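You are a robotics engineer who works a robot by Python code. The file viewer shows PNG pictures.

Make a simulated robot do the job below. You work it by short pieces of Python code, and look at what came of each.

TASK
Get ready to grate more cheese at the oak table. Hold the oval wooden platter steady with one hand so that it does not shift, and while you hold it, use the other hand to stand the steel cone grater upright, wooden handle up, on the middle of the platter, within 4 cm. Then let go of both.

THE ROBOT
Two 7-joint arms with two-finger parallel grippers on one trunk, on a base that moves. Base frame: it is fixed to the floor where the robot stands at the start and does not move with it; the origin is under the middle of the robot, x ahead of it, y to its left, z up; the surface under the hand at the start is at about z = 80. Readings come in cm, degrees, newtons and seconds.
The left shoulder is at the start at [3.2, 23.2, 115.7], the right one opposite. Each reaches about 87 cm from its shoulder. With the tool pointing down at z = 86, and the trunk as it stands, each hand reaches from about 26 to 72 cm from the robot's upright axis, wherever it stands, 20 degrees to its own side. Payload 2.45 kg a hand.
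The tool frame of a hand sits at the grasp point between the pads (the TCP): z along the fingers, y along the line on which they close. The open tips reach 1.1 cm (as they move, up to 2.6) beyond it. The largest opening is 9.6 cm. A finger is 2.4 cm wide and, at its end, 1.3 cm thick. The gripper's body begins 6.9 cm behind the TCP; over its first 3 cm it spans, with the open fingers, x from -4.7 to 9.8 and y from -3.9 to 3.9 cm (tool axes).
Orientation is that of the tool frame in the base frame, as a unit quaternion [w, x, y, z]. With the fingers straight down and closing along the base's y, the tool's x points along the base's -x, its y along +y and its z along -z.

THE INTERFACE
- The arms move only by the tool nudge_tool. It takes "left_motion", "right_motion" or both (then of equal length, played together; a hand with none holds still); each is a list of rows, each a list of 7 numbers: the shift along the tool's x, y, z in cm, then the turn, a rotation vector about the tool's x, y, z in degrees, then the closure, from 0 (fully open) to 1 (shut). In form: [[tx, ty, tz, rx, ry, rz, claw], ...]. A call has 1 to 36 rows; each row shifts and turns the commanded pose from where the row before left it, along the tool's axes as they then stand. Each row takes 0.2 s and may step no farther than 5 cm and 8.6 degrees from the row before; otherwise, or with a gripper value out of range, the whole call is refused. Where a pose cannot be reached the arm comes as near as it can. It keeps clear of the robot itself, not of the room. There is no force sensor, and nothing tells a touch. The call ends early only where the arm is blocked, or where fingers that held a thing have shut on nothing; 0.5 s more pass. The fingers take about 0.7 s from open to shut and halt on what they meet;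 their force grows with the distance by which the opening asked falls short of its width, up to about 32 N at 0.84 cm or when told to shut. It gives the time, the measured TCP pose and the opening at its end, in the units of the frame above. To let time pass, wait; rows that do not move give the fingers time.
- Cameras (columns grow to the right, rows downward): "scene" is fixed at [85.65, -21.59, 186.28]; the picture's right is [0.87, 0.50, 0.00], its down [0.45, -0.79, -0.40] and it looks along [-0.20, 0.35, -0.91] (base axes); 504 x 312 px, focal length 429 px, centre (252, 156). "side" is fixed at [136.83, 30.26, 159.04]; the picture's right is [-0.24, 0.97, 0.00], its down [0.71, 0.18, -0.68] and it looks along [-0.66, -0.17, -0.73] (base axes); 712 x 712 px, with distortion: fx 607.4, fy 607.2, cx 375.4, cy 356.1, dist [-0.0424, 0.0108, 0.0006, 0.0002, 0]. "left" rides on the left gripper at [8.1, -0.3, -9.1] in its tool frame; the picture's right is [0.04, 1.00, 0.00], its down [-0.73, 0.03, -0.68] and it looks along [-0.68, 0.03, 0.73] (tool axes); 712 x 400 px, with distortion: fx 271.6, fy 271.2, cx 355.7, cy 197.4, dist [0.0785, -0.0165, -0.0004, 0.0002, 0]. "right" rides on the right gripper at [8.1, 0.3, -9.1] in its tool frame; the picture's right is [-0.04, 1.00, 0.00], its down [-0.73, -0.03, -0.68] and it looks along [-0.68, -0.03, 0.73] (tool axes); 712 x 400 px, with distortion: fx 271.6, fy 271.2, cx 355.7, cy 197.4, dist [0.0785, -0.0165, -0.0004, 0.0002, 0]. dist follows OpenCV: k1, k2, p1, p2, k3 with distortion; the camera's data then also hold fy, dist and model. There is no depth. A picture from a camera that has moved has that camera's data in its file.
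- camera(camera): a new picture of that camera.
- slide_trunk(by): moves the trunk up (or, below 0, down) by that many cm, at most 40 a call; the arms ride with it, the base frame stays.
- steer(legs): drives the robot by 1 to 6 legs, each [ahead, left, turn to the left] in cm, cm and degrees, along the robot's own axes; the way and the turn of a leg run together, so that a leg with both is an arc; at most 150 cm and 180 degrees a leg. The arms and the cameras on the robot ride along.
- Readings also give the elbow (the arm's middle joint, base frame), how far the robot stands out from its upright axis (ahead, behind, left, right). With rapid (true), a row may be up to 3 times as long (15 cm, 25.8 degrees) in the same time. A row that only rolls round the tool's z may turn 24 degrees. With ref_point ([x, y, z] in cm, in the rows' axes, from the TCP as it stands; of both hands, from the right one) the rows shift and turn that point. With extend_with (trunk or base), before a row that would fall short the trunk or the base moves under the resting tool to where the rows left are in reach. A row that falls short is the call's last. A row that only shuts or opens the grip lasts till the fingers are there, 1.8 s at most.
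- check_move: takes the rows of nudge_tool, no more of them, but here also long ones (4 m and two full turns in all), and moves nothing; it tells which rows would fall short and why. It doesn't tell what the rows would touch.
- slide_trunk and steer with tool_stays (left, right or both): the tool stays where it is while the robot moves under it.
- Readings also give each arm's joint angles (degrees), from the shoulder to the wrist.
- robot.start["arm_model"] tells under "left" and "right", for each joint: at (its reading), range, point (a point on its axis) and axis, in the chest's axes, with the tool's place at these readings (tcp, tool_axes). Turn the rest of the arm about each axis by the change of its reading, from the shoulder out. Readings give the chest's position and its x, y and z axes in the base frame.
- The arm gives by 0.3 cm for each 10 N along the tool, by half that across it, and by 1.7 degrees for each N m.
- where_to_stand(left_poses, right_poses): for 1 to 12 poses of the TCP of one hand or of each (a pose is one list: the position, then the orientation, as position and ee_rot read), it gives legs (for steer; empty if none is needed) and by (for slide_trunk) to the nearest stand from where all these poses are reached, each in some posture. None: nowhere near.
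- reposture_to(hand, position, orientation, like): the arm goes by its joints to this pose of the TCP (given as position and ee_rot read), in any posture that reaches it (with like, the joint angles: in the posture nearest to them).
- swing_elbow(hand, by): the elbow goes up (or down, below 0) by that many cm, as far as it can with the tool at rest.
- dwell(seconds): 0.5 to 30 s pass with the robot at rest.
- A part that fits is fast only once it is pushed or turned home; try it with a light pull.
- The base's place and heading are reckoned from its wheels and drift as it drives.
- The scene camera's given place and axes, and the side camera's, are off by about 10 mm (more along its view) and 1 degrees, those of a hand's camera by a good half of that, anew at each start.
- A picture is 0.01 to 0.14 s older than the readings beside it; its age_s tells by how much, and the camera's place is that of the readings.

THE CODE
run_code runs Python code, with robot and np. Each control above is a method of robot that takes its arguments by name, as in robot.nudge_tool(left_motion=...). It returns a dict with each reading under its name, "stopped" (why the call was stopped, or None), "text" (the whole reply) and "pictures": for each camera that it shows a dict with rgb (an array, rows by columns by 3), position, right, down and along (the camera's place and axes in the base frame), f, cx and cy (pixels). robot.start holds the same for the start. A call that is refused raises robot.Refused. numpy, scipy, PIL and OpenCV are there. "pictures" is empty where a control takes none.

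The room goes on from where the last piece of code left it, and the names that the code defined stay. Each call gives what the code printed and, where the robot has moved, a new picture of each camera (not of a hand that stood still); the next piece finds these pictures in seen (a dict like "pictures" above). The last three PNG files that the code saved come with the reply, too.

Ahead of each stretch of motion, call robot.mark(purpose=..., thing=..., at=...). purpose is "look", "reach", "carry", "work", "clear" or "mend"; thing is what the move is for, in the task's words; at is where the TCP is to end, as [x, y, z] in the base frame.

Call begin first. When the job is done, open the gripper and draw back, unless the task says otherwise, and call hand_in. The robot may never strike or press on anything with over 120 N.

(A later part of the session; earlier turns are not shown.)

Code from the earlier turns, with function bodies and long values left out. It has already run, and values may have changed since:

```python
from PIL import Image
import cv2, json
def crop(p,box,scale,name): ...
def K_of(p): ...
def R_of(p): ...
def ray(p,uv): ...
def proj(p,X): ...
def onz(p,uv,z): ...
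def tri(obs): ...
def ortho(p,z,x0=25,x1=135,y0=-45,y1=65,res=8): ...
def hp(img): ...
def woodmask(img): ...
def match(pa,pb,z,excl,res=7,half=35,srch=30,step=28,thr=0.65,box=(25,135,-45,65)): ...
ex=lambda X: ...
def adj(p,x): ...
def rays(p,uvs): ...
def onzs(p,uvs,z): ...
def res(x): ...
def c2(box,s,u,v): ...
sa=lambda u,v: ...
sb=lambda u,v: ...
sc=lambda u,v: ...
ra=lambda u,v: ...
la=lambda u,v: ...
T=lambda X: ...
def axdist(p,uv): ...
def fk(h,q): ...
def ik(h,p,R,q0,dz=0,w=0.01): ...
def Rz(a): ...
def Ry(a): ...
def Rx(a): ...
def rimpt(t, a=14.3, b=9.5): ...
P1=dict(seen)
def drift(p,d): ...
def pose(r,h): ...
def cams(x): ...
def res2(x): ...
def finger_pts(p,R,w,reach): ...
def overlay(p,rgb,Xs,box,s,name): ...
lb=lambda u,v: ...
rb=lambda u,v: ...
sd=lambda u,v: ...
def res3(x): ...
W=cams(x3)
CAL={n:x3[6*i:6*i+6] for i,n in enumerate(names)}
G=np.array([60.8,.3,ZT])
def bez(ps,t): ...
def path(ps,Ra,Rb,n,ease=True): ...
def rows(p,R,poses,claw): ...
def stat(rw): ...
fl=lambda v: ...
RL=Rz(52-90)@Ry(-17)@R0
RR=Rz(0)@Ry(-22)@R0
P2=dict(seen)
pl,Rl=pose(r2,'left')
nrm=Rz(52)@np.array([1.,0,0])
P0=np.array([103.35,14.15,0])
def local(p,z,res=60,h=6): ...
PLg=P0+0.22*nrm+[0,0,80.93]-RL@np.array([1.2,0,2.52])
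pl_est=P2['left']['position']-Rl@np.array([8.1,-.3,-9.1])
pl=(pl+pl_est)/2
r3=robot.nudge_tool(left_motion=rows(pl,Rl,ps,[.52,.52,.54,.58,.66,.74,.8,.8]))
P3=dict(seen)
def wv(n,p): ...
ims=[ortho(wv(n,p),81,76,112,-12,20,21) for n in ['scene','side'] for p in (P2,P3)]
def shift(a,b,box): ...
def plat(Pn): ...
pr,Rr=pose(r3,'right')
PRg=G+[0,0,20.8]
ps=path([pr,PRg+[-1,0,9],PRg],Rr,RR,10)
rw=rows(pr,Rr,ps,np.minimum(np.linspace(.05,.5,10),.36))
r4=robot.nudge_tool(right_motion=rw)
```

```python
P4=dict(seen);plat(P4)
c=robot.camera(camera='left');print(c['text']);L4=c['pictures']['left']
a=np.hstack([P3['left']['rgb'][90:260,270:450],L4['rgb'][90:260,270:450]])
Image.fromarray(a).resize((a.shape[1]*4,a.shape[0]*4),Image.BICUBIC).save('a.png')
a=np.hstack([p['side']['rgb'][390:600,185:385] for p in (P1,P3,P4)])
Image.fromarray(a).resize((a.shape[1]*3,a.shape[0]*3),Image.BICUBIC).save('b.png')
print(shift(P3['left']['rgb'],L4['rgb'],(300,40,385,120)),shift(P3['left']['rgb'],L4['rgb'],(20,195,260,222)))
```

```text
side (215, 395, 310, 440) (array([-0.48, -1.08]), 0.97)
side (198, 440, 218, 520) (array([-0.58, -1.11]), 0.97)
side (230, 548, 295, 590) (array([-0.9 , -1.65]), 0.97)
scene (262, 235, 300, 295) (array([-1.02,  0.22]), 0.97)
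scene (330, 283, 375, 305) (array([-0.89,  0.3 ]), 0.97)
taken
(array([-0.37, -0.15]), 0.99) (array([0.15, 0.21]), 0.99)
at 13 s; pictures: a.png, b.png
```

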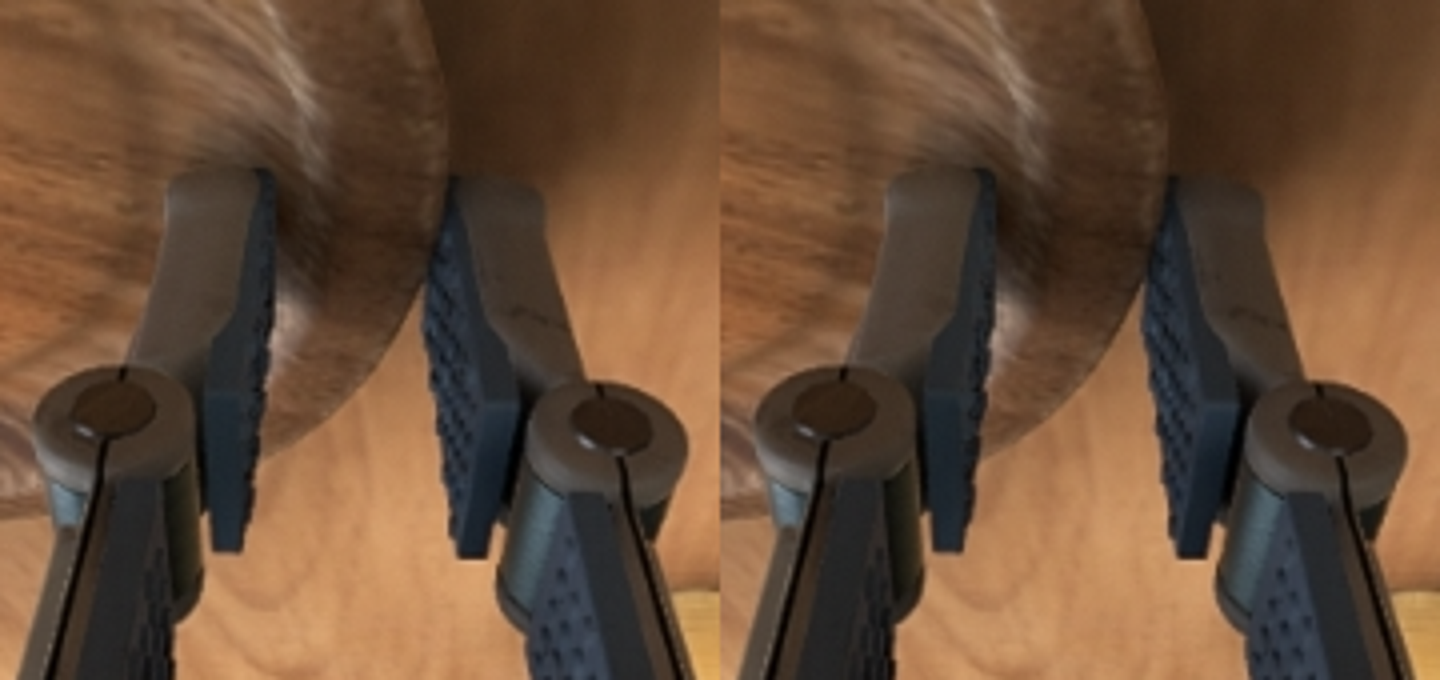

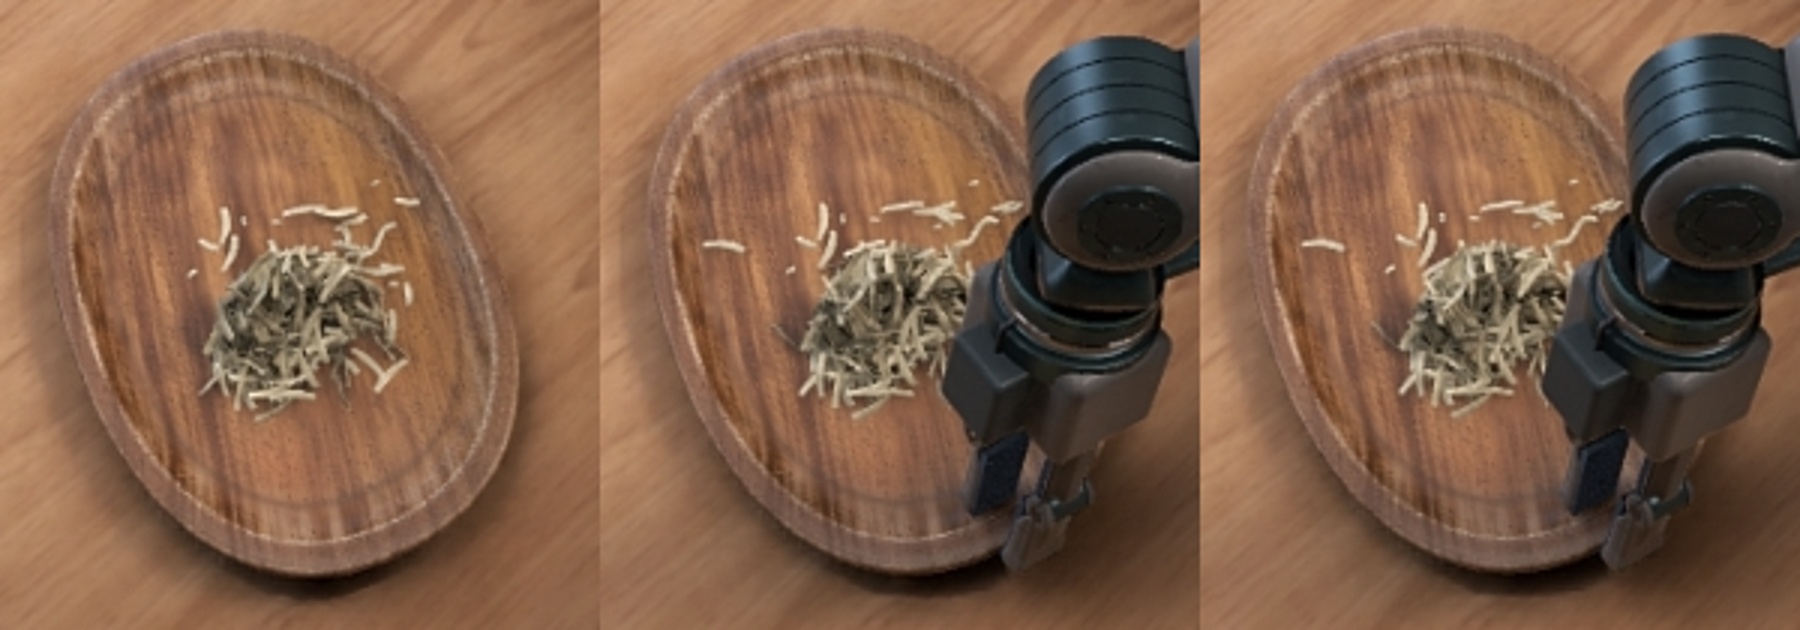

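```python
robot.mark(purpose='reach',thing='steel cone grater',at=fl(PRg))
Z=[0]*6
r5=robot.nudge_tool(left_motion=[Z+[.845]]*4,right_motion=[Z+[.5],Z+[.64],Z+[.78],Z+[1]]);print(r5['text'])
```

```text
clock: 14.6
left_position: [103.95, 14.21, 84.0]
left_ee_rot: [0.14, 0.32, 0.936, -0.049]
left_width: 1.98
left_joint angles: [80.6, 30.2, -86.8, 67.2, -108.4, 68.0, -146.8]
left_elbow: [84.69, 46.55, 108.44]
right_position: [60.58, 0.37, 100.92]
right_ee_rot: [0.192, 0.0, 0.981, -0.002]
right_width: 2.51
right_joint angles: [95.7, 53.8, -81.2, 141.4, -99.6, 83.5, -123.0]
right_elbow: [32.67, -24.2, 116.86]
left joints allow a turn about the tool's z of: [20.0, -340.0]
right joints allow a turn about the tool's z of: [300.0, -50.0]
trunk travel left (down, up): [-32.4, 24.2]
robot x, y, heading: [36.21, 31.31, -31.4]
stands out: [69.2, 29.8, 44.9, 56.0]
chest position: [37.55, 30.55, 115.28]
chest axes: [[0.8529, -0.5182, -0.0628], [0.5192, 0.8546, 0.0], [0.0537, -0.0326, 0.998]]
at 15 s; pictures: scene, right, side
```

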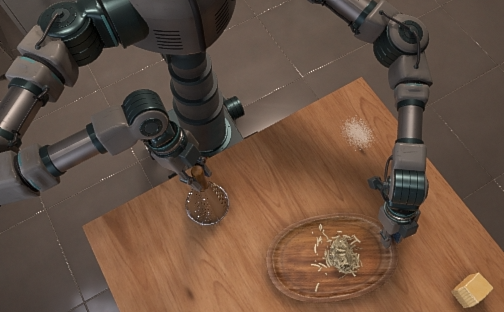

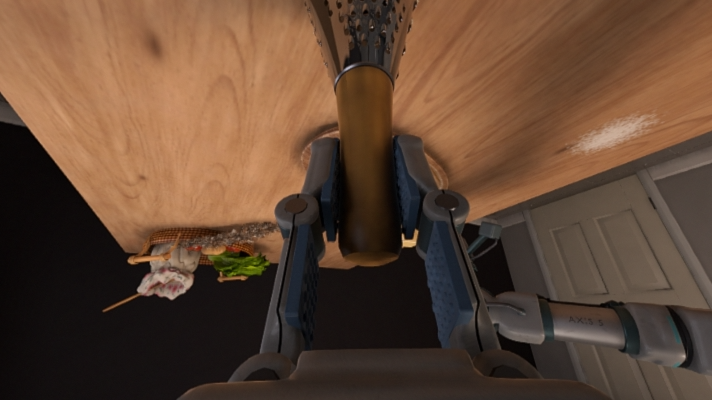

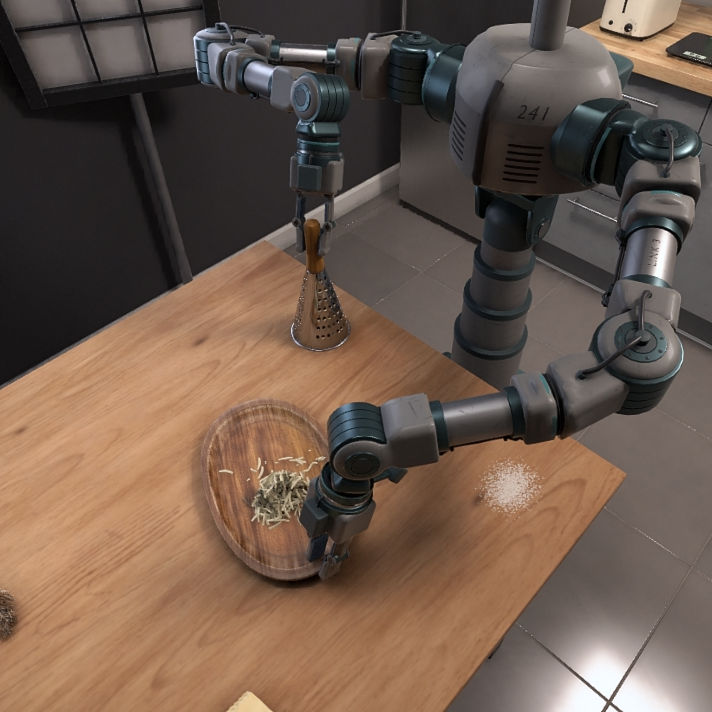

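```python
P5=dict(seen);plat(P5)
pr,Rr=pose(r5,'right');off=pr-G;print(off)
TG=np.array([96.0,5.25,80.65]);hov=TG+off+[0,0,4.8]
ps=path([pr,pr+[0,0,11],hov+[-8,-2,4.5],hov],Rr,Rr,17)
rw=rows(pr,Rr,ps,1);print(stat(rw))
t=robot.check_move(right_motion=rw+rows(hov,Rr,[(TG+off,Rr)],1))['text'];print(t)
if t.startswith('every row'):
    robot.mark(purpose='carry',thing='steel cone grater',at=fl(TG+off))
    r6=robot.nudge_tool(right_motion=rw);print(hov,r6['text'])
```

```text
side (215, 395, 310, 440) (array([-0.51, -1.1 ]), 0.96)
side (198, 440, 218, 520) (array([-0.61, -1.15]), 0.97)
side (230, 548, 295, 590) (array([-0.95, -1.7 ]), 0.97)
scene (262, 235, 300, 295) (array([-1.04,  0.21]), 0.97)
scene (330, 283, 375, 305) (array([-0.96,  0.32]), 0.97)
[-0.22  0.07 21.01]
(17, np.float64(4.19), np.float64(0.0))
every row is in reach
[ 95.78   5.32 106.46] clock: 19.1
left_position: [103.96, 14.21, 84.01]
left_ee_rot: [0.14, 0.32, 0.936, -0.05]
left_width: 1.93
left_joint angles: [80.4, 30.1, -86.9, 67.3, -108.5, 67.8, -146.5]
left_elbow: [84.57, 46.34, 109.08]
right_position: [95.7, 5.25, 106.24]
right_ee_rot: [0.191, 0.0, 0.982, -0.001]
right_width: 2.51
right_joint angles: [100.4, -1.3, -82.6, 53.3, -97.7, 79.7, -156.1]
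right_elbow: [57.65, -4.63, 120.48]
right joints allow a turn about the tool's z of: [330.0, -10.0]
trunk travel left (down, up): [-32.4, 24.2]
robot x, y, heading: [36.21, 31.31, -31.4]
stands out: [69.2, 29.7, 45.0, 28.8]
chest position: [37.68, 30.7, 115.6]
chest axes: [[0.853, -0.5183, -0.0621], [0.5192, 0.8547, -0.0017], [0.0539, -0.0308, 0.9981]]
at 19 s; pictures: scene, right, side
```

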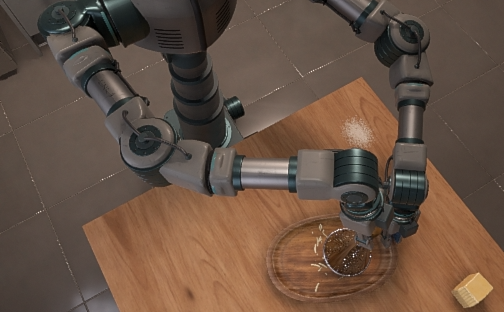

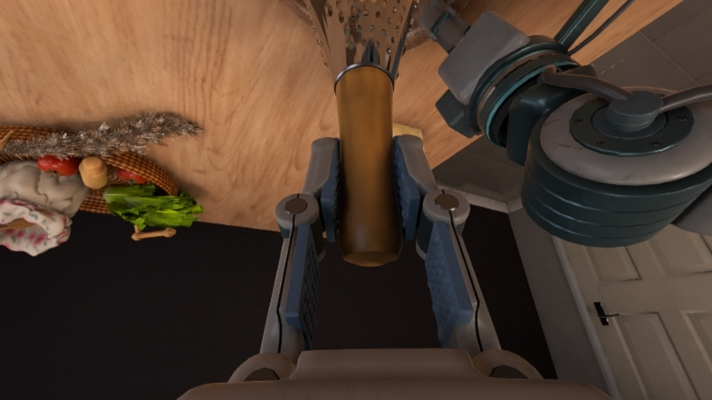

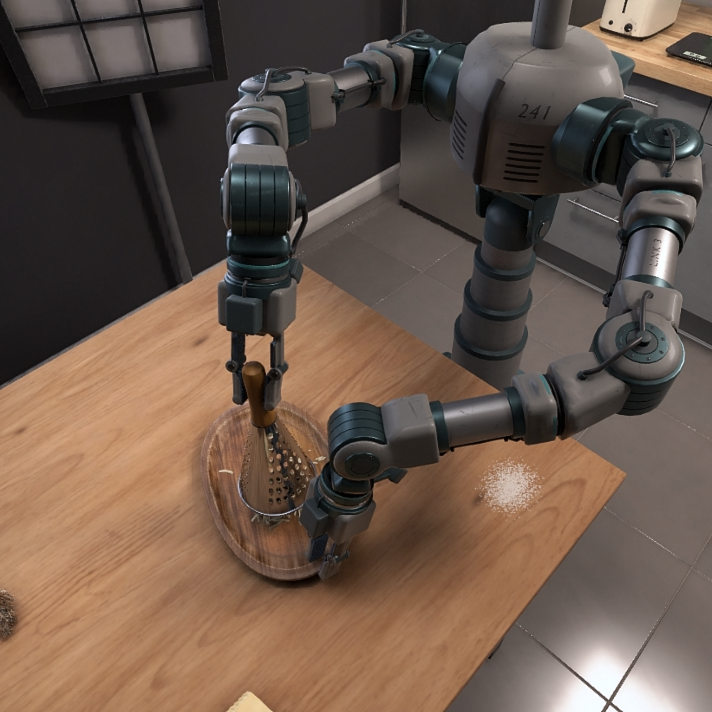

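```python
P6=dict(seen);plat(P6)
L6=adj(robot.camera(camera='left')['pictures']['left'],CAL['left'])
pr,Rr=pose(r6,'right');gb=pr-off;print(gb)
circ=lambda c,r,n=36:[np.array(c)+r*np.array([np.cos(a),np.sin(a),0]) for a in np.linspace(0,2*np.pi,n,endpoint=False)]
overlay(L6,L6['rgb'],circ(gb+[0,0,.25],5.37)+circ([gb[0],gb[1],80.7],5.37),(0,0,480,400),3,'a.png')
overlay(W['side0'],P6['side']['rgb'],circ(gb+[0,0,.25],5.37,18)+[gb+[0,0,23.6]],(190,330,380,600),4,'b.png')
overlay(W['scene0'],P6['scene']['rgb'],circ(gb+[0,0,.25],5.37,18),(300,210,400,295),8,'c1.png')
overlay(W['scene0'],P5['scene']['rgb'],circ([gb[0],gb[1],80.9],5.37,18),(300,210,400,295),8,'c2.png')
Image.fromarray(np.hstack([np.array(Image.open('c1.png')),np.array(Image.open('c2.png'))])).save('c.png')
import os;os.remove('c1.png');os.remove('c2.png')
```

```text
side (215, 395, 310, 440) (array([-0.53, -1.09]), 0.41)
side (198, 440, 218, 520) (array([-0.64, -1.16]), 0.94)
side (230, 548, 295, 590) (array([-1.02, -1.7 ]), 0.97)
scene (262, 235, 300, 295) (array([-1.11,  0.22]), 0.97)
scene (330, 283, 375, 305) (array([-0.85,  0.31]), 0.92)
[95.92  5.18 85.23]
at 19 s; pictures: a.png, b.png, c.png
```

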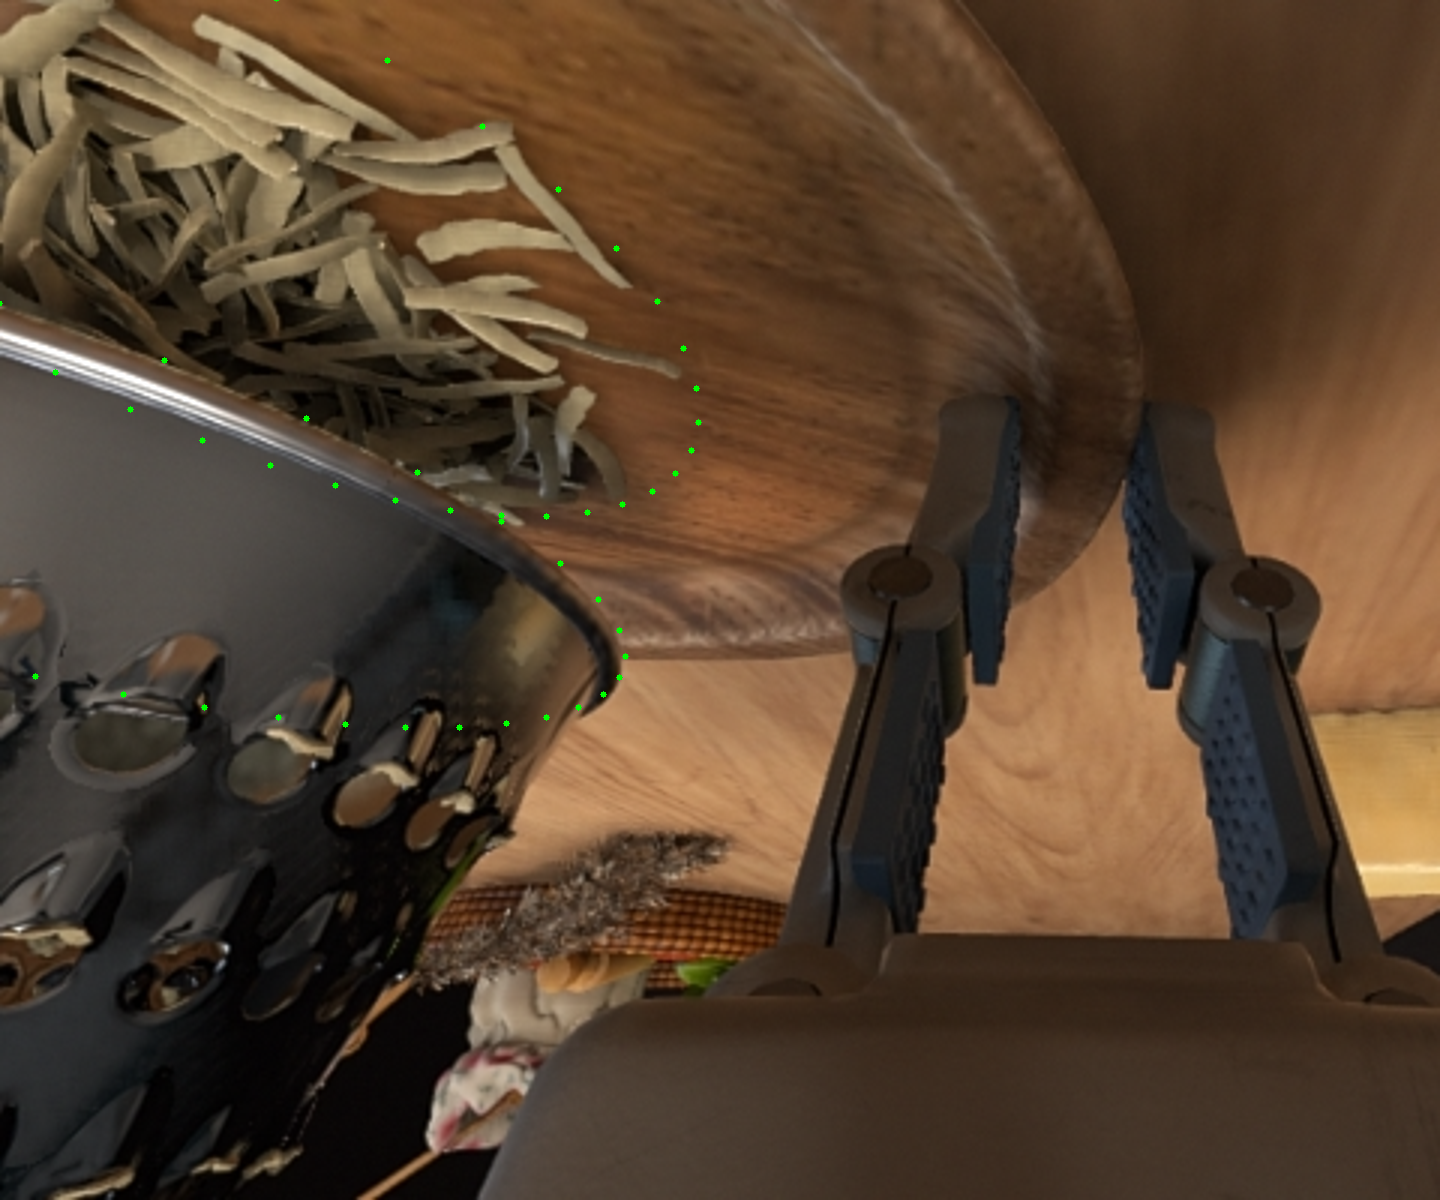

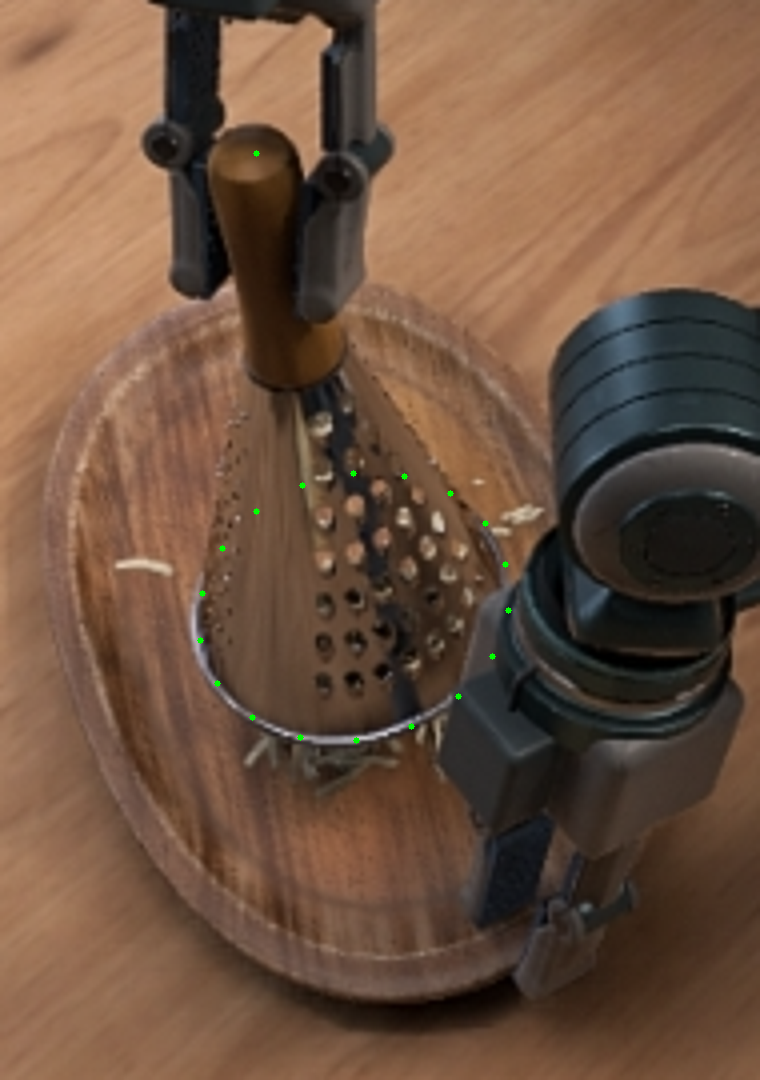

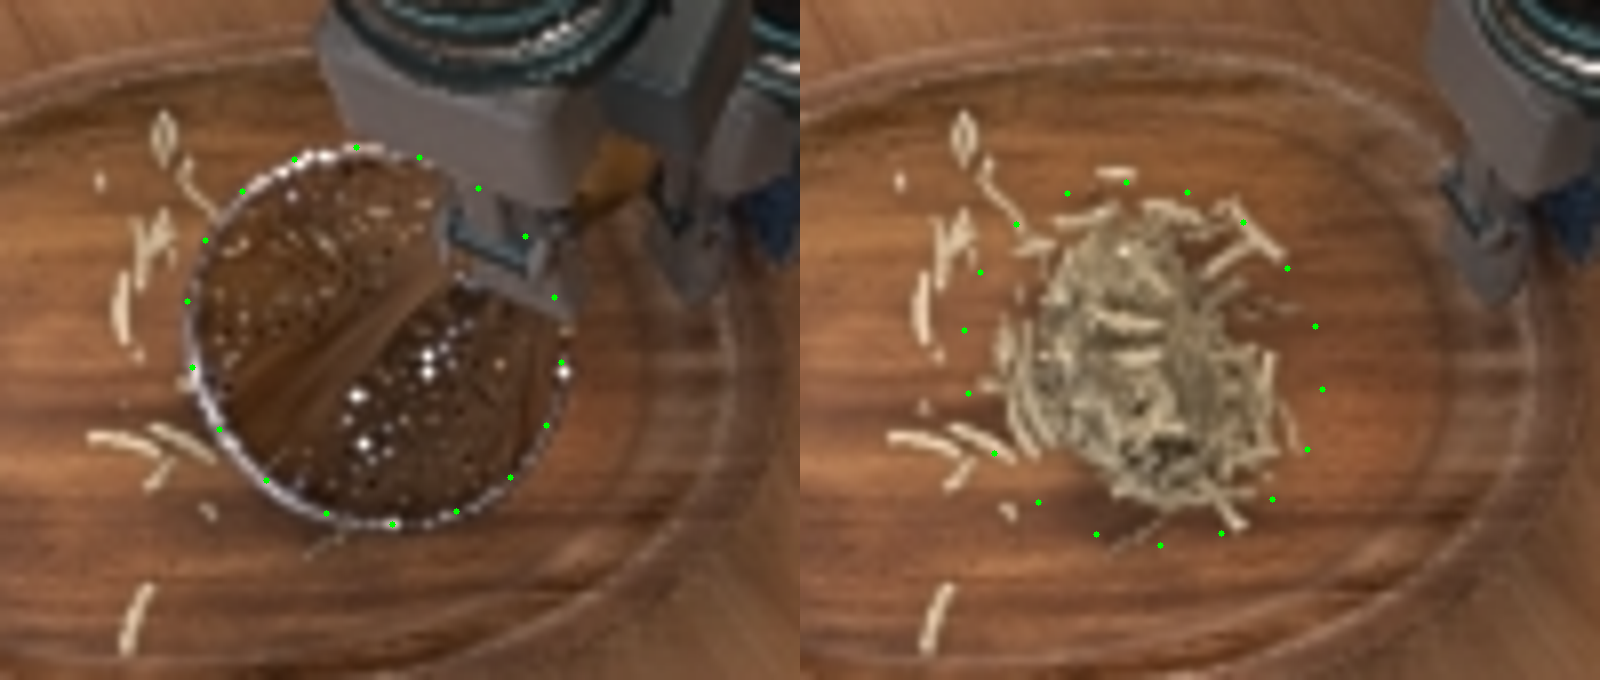

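```python
robot.mark(purpose='carry',thing='steel cone grater',at=fl(TG+off))
p7=pr+[0.05,0.12,-2.9]
r7=robot.nudge_tool(right_motion=rows(pr,Rr,path([pr,p7],Rr,Rr,6),1));print(p7,r7['text'])
L7=robot.camera(camera='left')['pictures']['left'];crop(L7,(0,0,480,300),3,'a.png')
```

```text
[ 95.75   5.37 103.34] clock: 20.6
left_position: [103.96, 14.21, 84.01]
left_ee_rot: [0.14, 0.32, 0.936, -0.05]
left_width: 1.93
left_joint angles: [80.4, 30.1, -86.9, 67.3, -108.5, 67.8, -146.5]
left_elbow: [84.57, 46.34, 109.08]
right_position: [95.7, 5.26, 103.41]
right_ee_rot: [0.191, 0.0, 0.982, -0.001]
right_width: 2.51
right_joint angles: [98.0, -0.6, -84.0, 55.3, -99.1, 77.4, -154.6]
right_elbow: [57.73, -4.9, 118.67]
right joints allow a turn about the tool's z of: [330.0, -10.0]
trunk travel left (down, up): [-32.4, 24.2]
robot x, y, heading: [36.21, 31.31, -31.4]
stands out: [69.2, 29.7, 45.0, 28.7]
chest position: [37.69, 30.7, 115.6]
chest axes: [[0.8529, -0.5183, -0.0621], [0.5192, 0.8546, -0.0018], [0.054, -0.0307, 0.9981]]
at 21 s; pictures: scene, right, side, a.png
```

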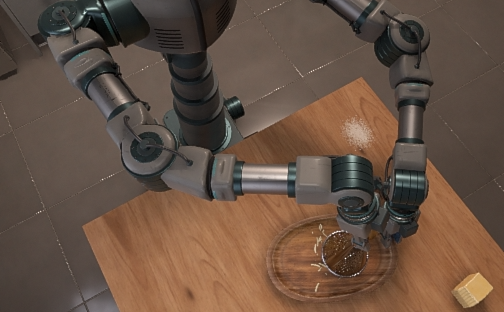

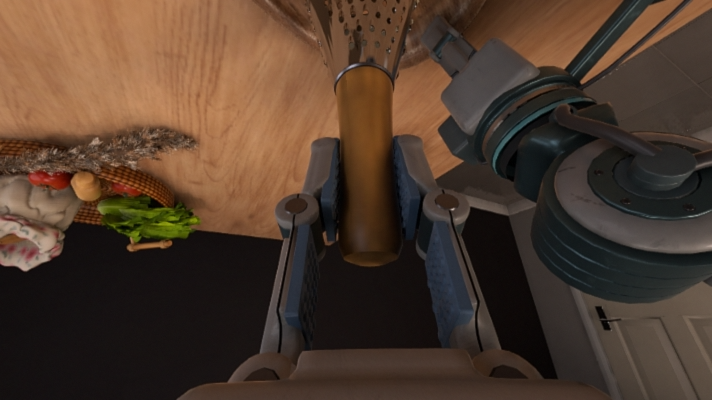

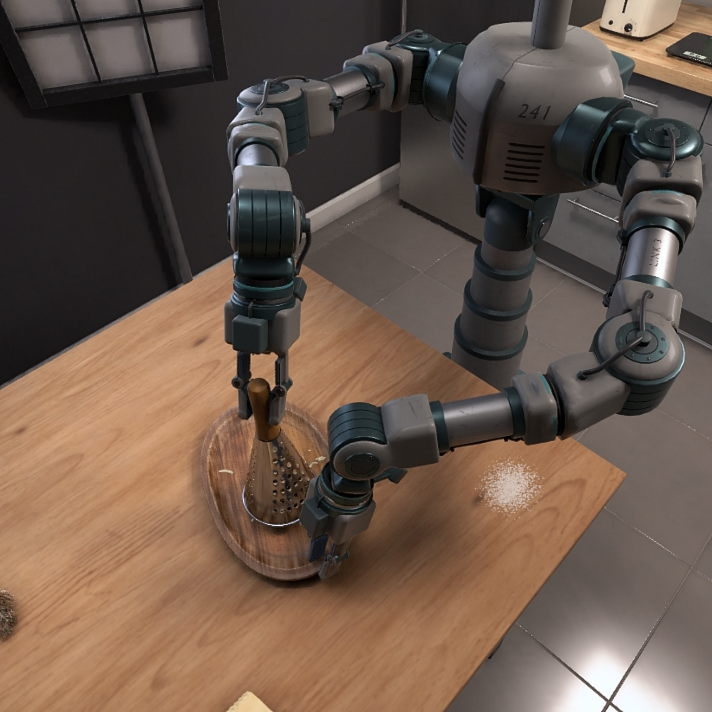

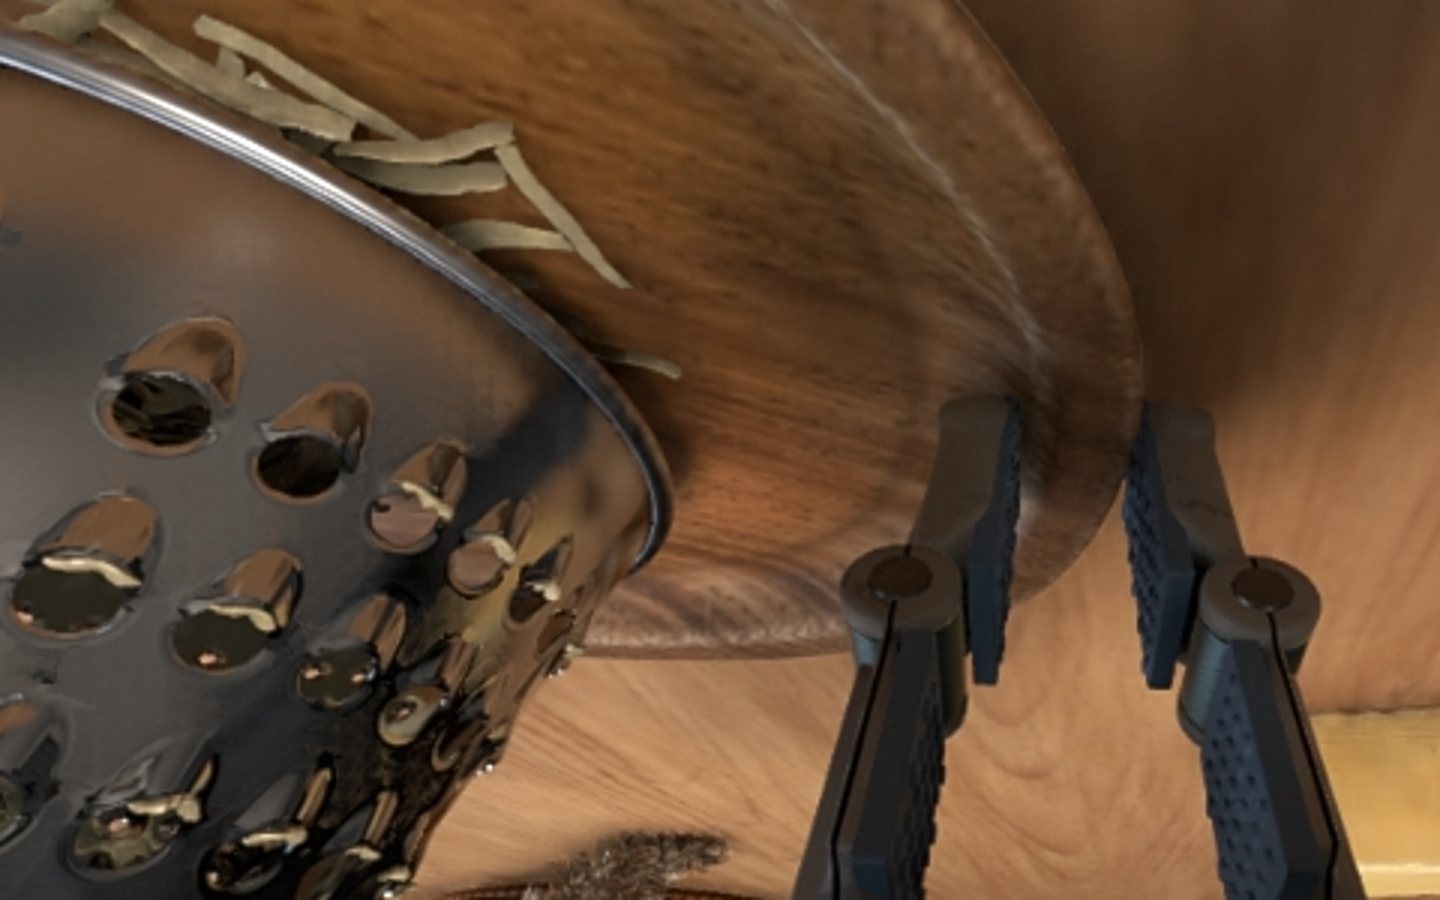

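```python
pr,Rr=pose(r7,'right');p8=pr+[0.05,0.15,-1.75]
robot.mark(purpose='carry',thing='steel cone grater',at=fl(p8))
r8=robot.nudge_tool(right_motion=rows(pr,Rr,path([pr,p8+[0,0,1],p8],Rr,Rr,6),1));print(p8,r8['text'])
L8=robot.camera(camera='left')['pictures']['left'];crop(L8,(0,0,480,300),3,'a.png')
S8=robot.camera(camera='side')['pictures']['side'];crop(S8,(190,350,380,600),4,'b.png')
```

```text
[ 95.75   5.41 101.66] clock: 22.0
left_position: [103.96, 14.2, 84.01]
left_ee_rot: [0.14, 0.32, 0.936, -0.05]
left_width: 1.93
left_joint angles: [80.3, 30.1, -86.9, 67.2, -108.5, 67.8, -146.6]
left_elbow: [84.57, 46.34, 109.08]
right_position: [95.87, 5.44, 101.9]
right_ee_rot: [0.191, 0.001, 0.982, 0.0]
right_width: 2.51
right_joint angles: [96.7, -0.5, -84.7, 55.9, -99.8, 76.1, -154.1]
right_elbow: [57.78, -4.95, 117.81]
right joints allow a turn about the tool's z of: [330.0, -10.0]
trunk travel left (down, up): [-32.4, 24.2]
robot x, y, heading: [36.21, 31.31, -31.4]
stands out: [69.2, 29.7, 45.0, 28.7]
chest position: [37.67, 30.71, 115.61]
chest axes: [[0.8529, -0.5183, -0.0618], [0.5192, 0.8546, -0.0017], [0.0537, -0.0306, 0.9981]]
at 23 s; pictures: scene, right, side, a.png, b.png
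```

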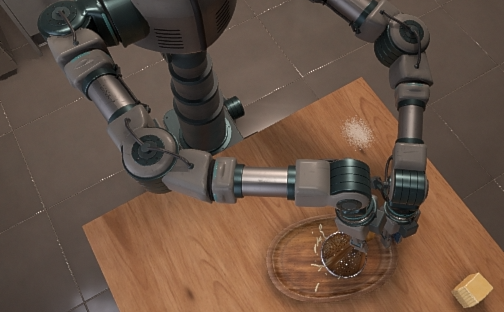

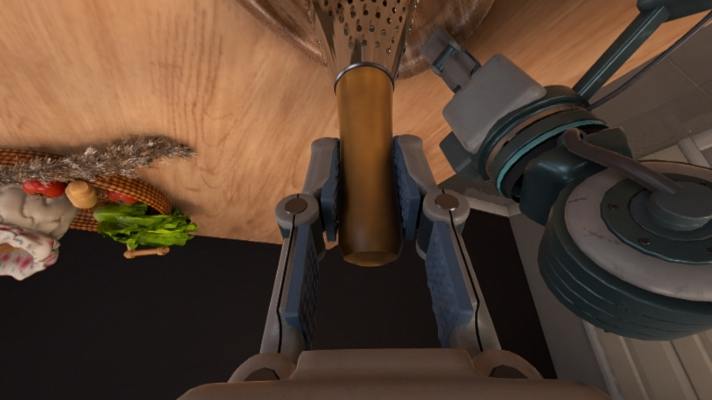

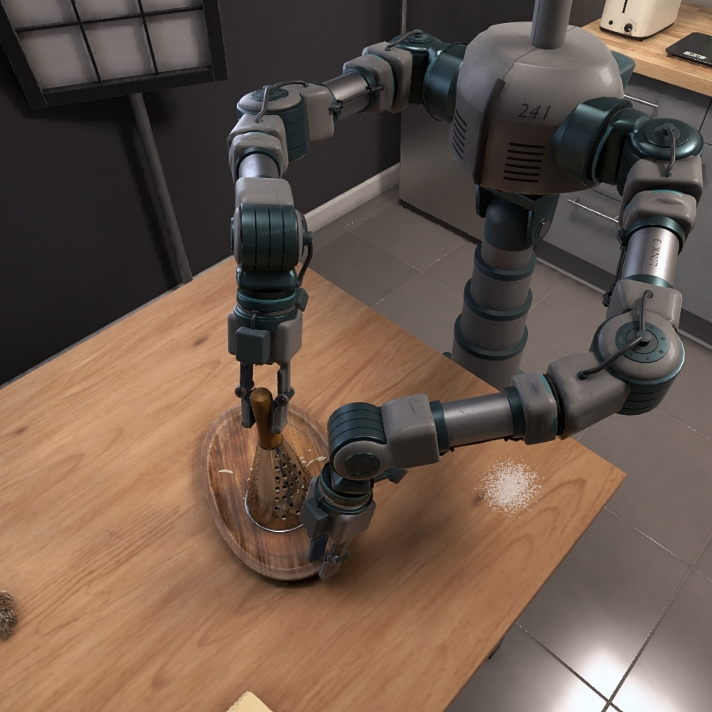

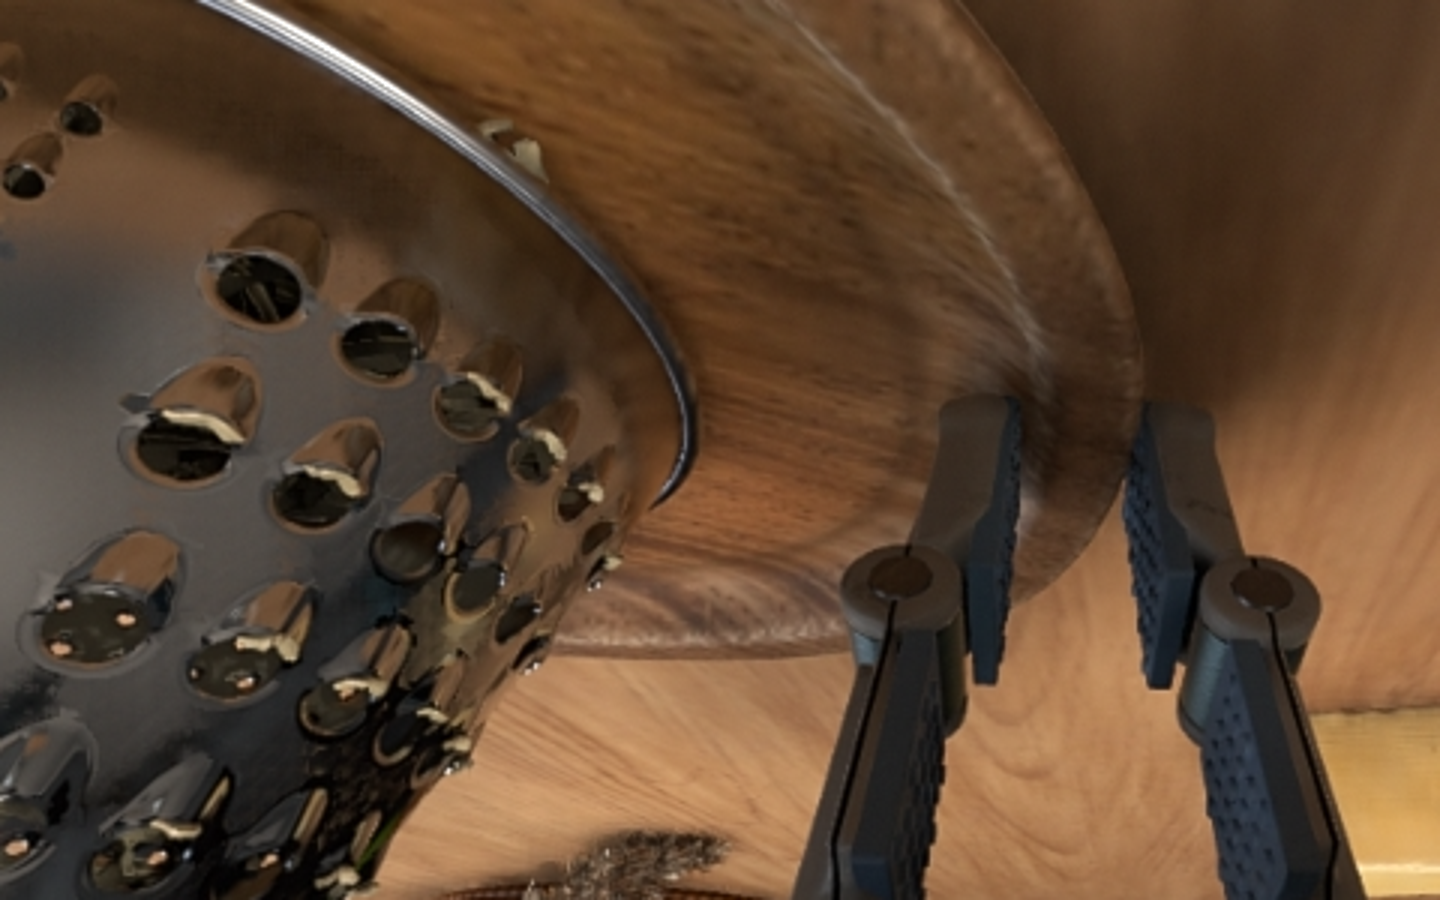

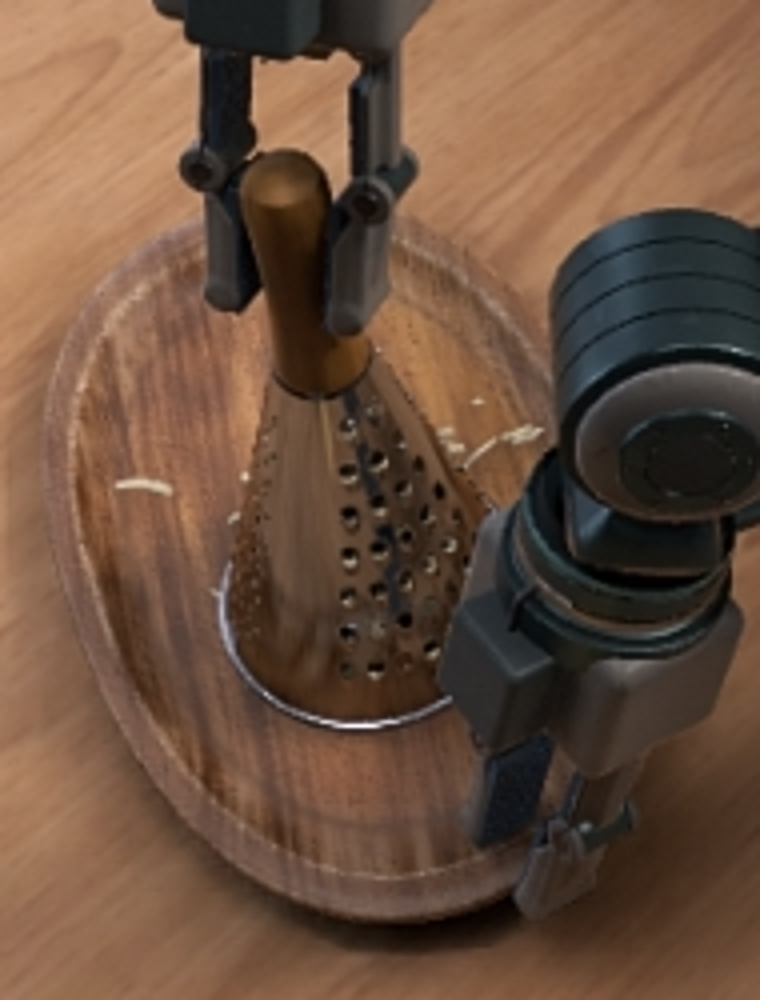

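```python
pr,Rr=pose(r8,'right');p9=np.array([82,1,116.])
ps=[(pr,Rr)]*3+path([pr,pr+[-4,0,10],p9],Rr,Rr,9)
rw=rows(pr,Rr,ps,[.7,.56,.42]+[.42]*4+[.3,.18,.06,0,0]);print(stat(rw))
t=robot.check_move(right_motion=rw)['text'];print(t)
if t.startswith('every row'):
    robot.mark(purpose='clear',thing='steel cone grater',at=fl(p9))
    r9=robot.nudge_tool(right_motion=rw);print(r9['text'])
    L9=robot.camera(camera='left')['pictures']['left'];crop(L9,(0,0,480,300),3,'a.png')
```

```text
(12, np.float64(3.36), np.float64(0.0))
every row is in reach
clock: 30.8
left_position: [103.95, 14.2, 84.02]
left_ee_rot: [0.14, 0.32, 0.936, -0.049]
left_width: 1.93
left_joint angles: [80.3, 30.1, -86.9, 67.1, -108.5, 67.7, -146.7]
left_elbow: [84.16, 46.16, 108.71]
right_position: [81.87, 1.08, 115.77]
right_ee_rot: [0.191, 0.002, 0.982, -0.002]
right_width: 9.61
right_joint angles: [107.8, 21.9, -76.9, 88.4, -90.3, 91.0, -143.3]
right_elbow: [48.55, -14.88, 124.49]
right joints allow a turn about the tool's z of: [310.0, -20.0]
trunk travel left (down, up): [-32.4, 24.2]
robot x, y, heading: [36.21, 31.31, -31.4]
stands out: [69.2, 29.8, 44.9, 40.4]
chest position: [37.56, 30.75, 115.56]
chest axes: [[0.853, -0.5183, -0.0616], [0.5193, 0.8546, -0.0008], [0.0531, -0.0313, 0.9981]]
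at 31 s; pictures: scene, right, side, a.png
```

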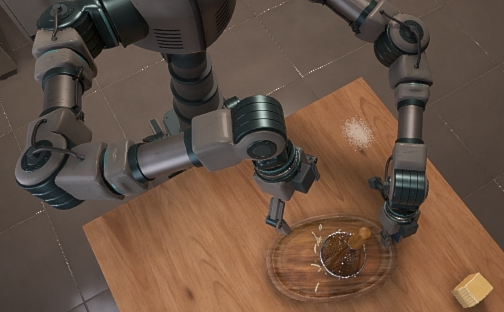

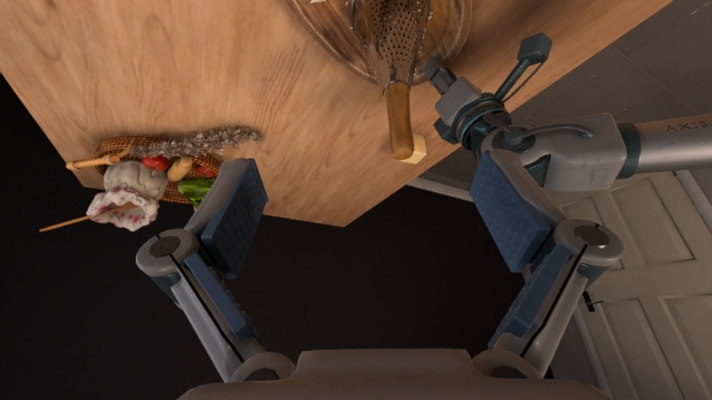

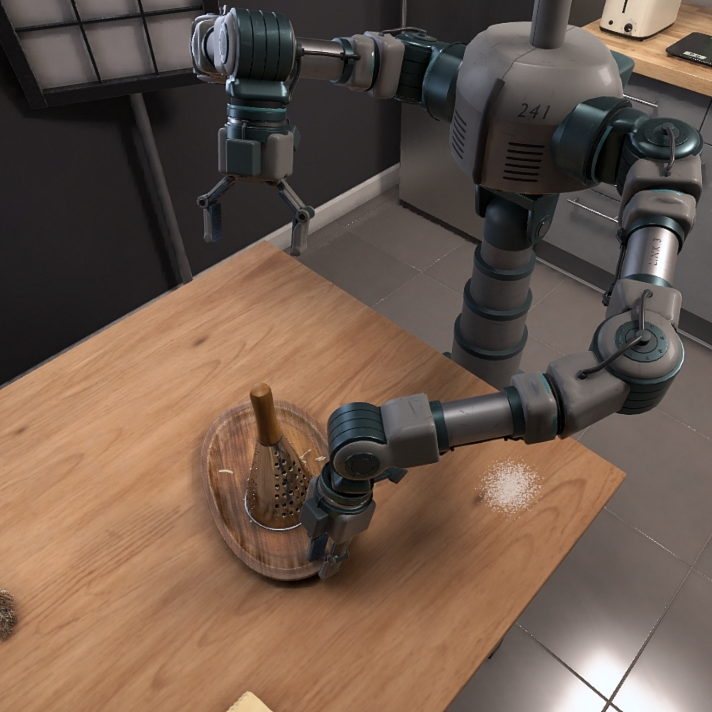

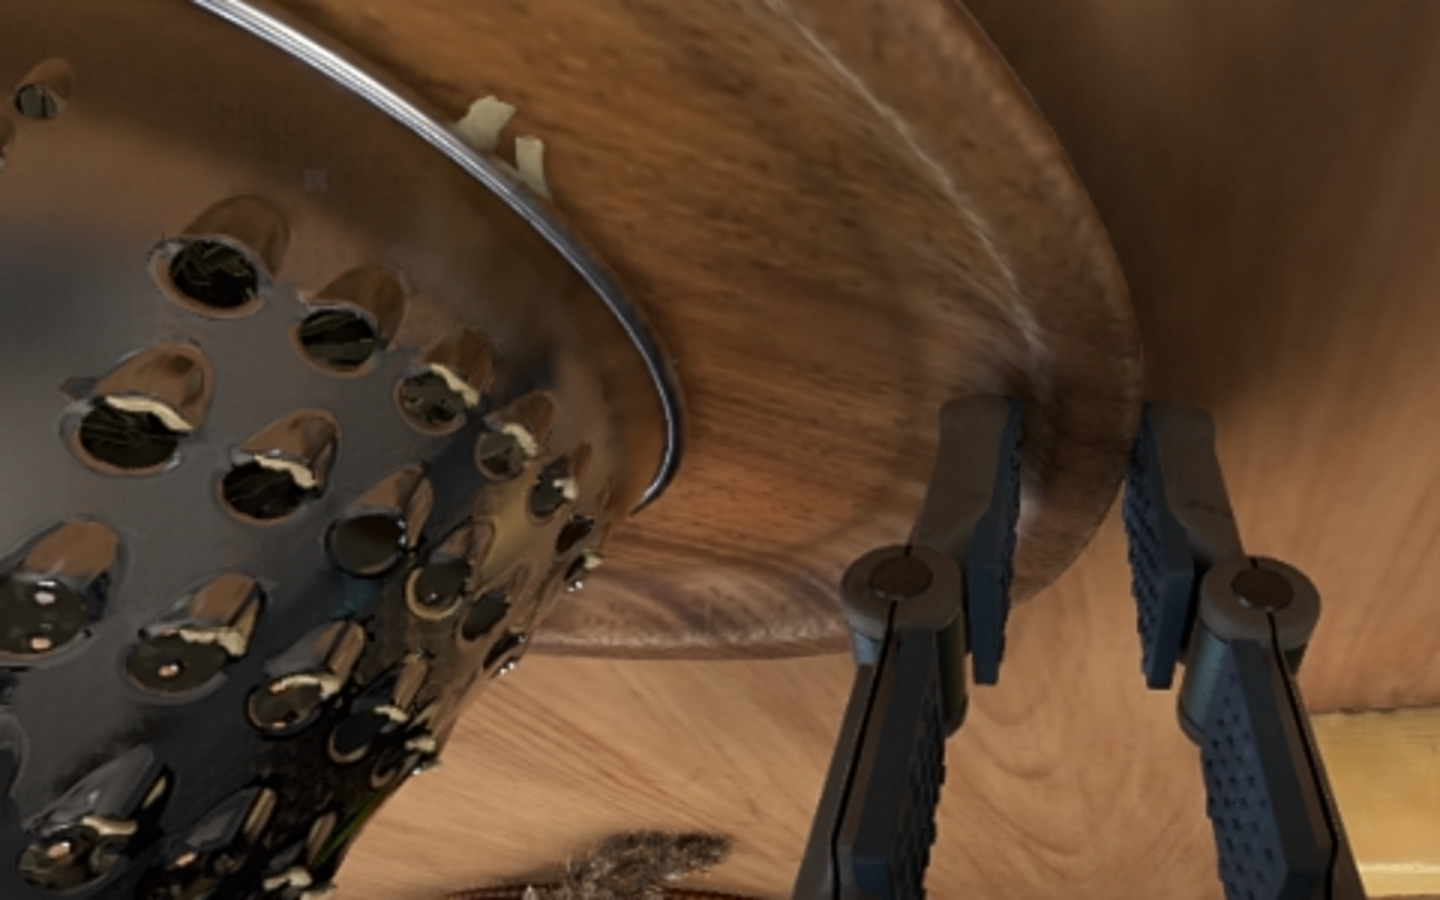

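```python
P9=dict(seen);R9=adj(P9['right'],CAL['right'])
gb=np.array([96.05,5.25,80.8]);X=circ(gb+[0,0,.25],5.37,18)+[gb+[0,0,23.57]]
overlay(W['side0'],P9['side']['rgb'],X,(210,370,340,550),6,'a.png')
overlay(W['scene0'],P9['scene']['rgb'],X,(300,210,400,295),10,'b.png')
overlay(R9,R9['rgb'],X,(320,0,470,180),6,'c.png')
```

```text
at 31 s; pictures: a.png, b.png, c.png
```

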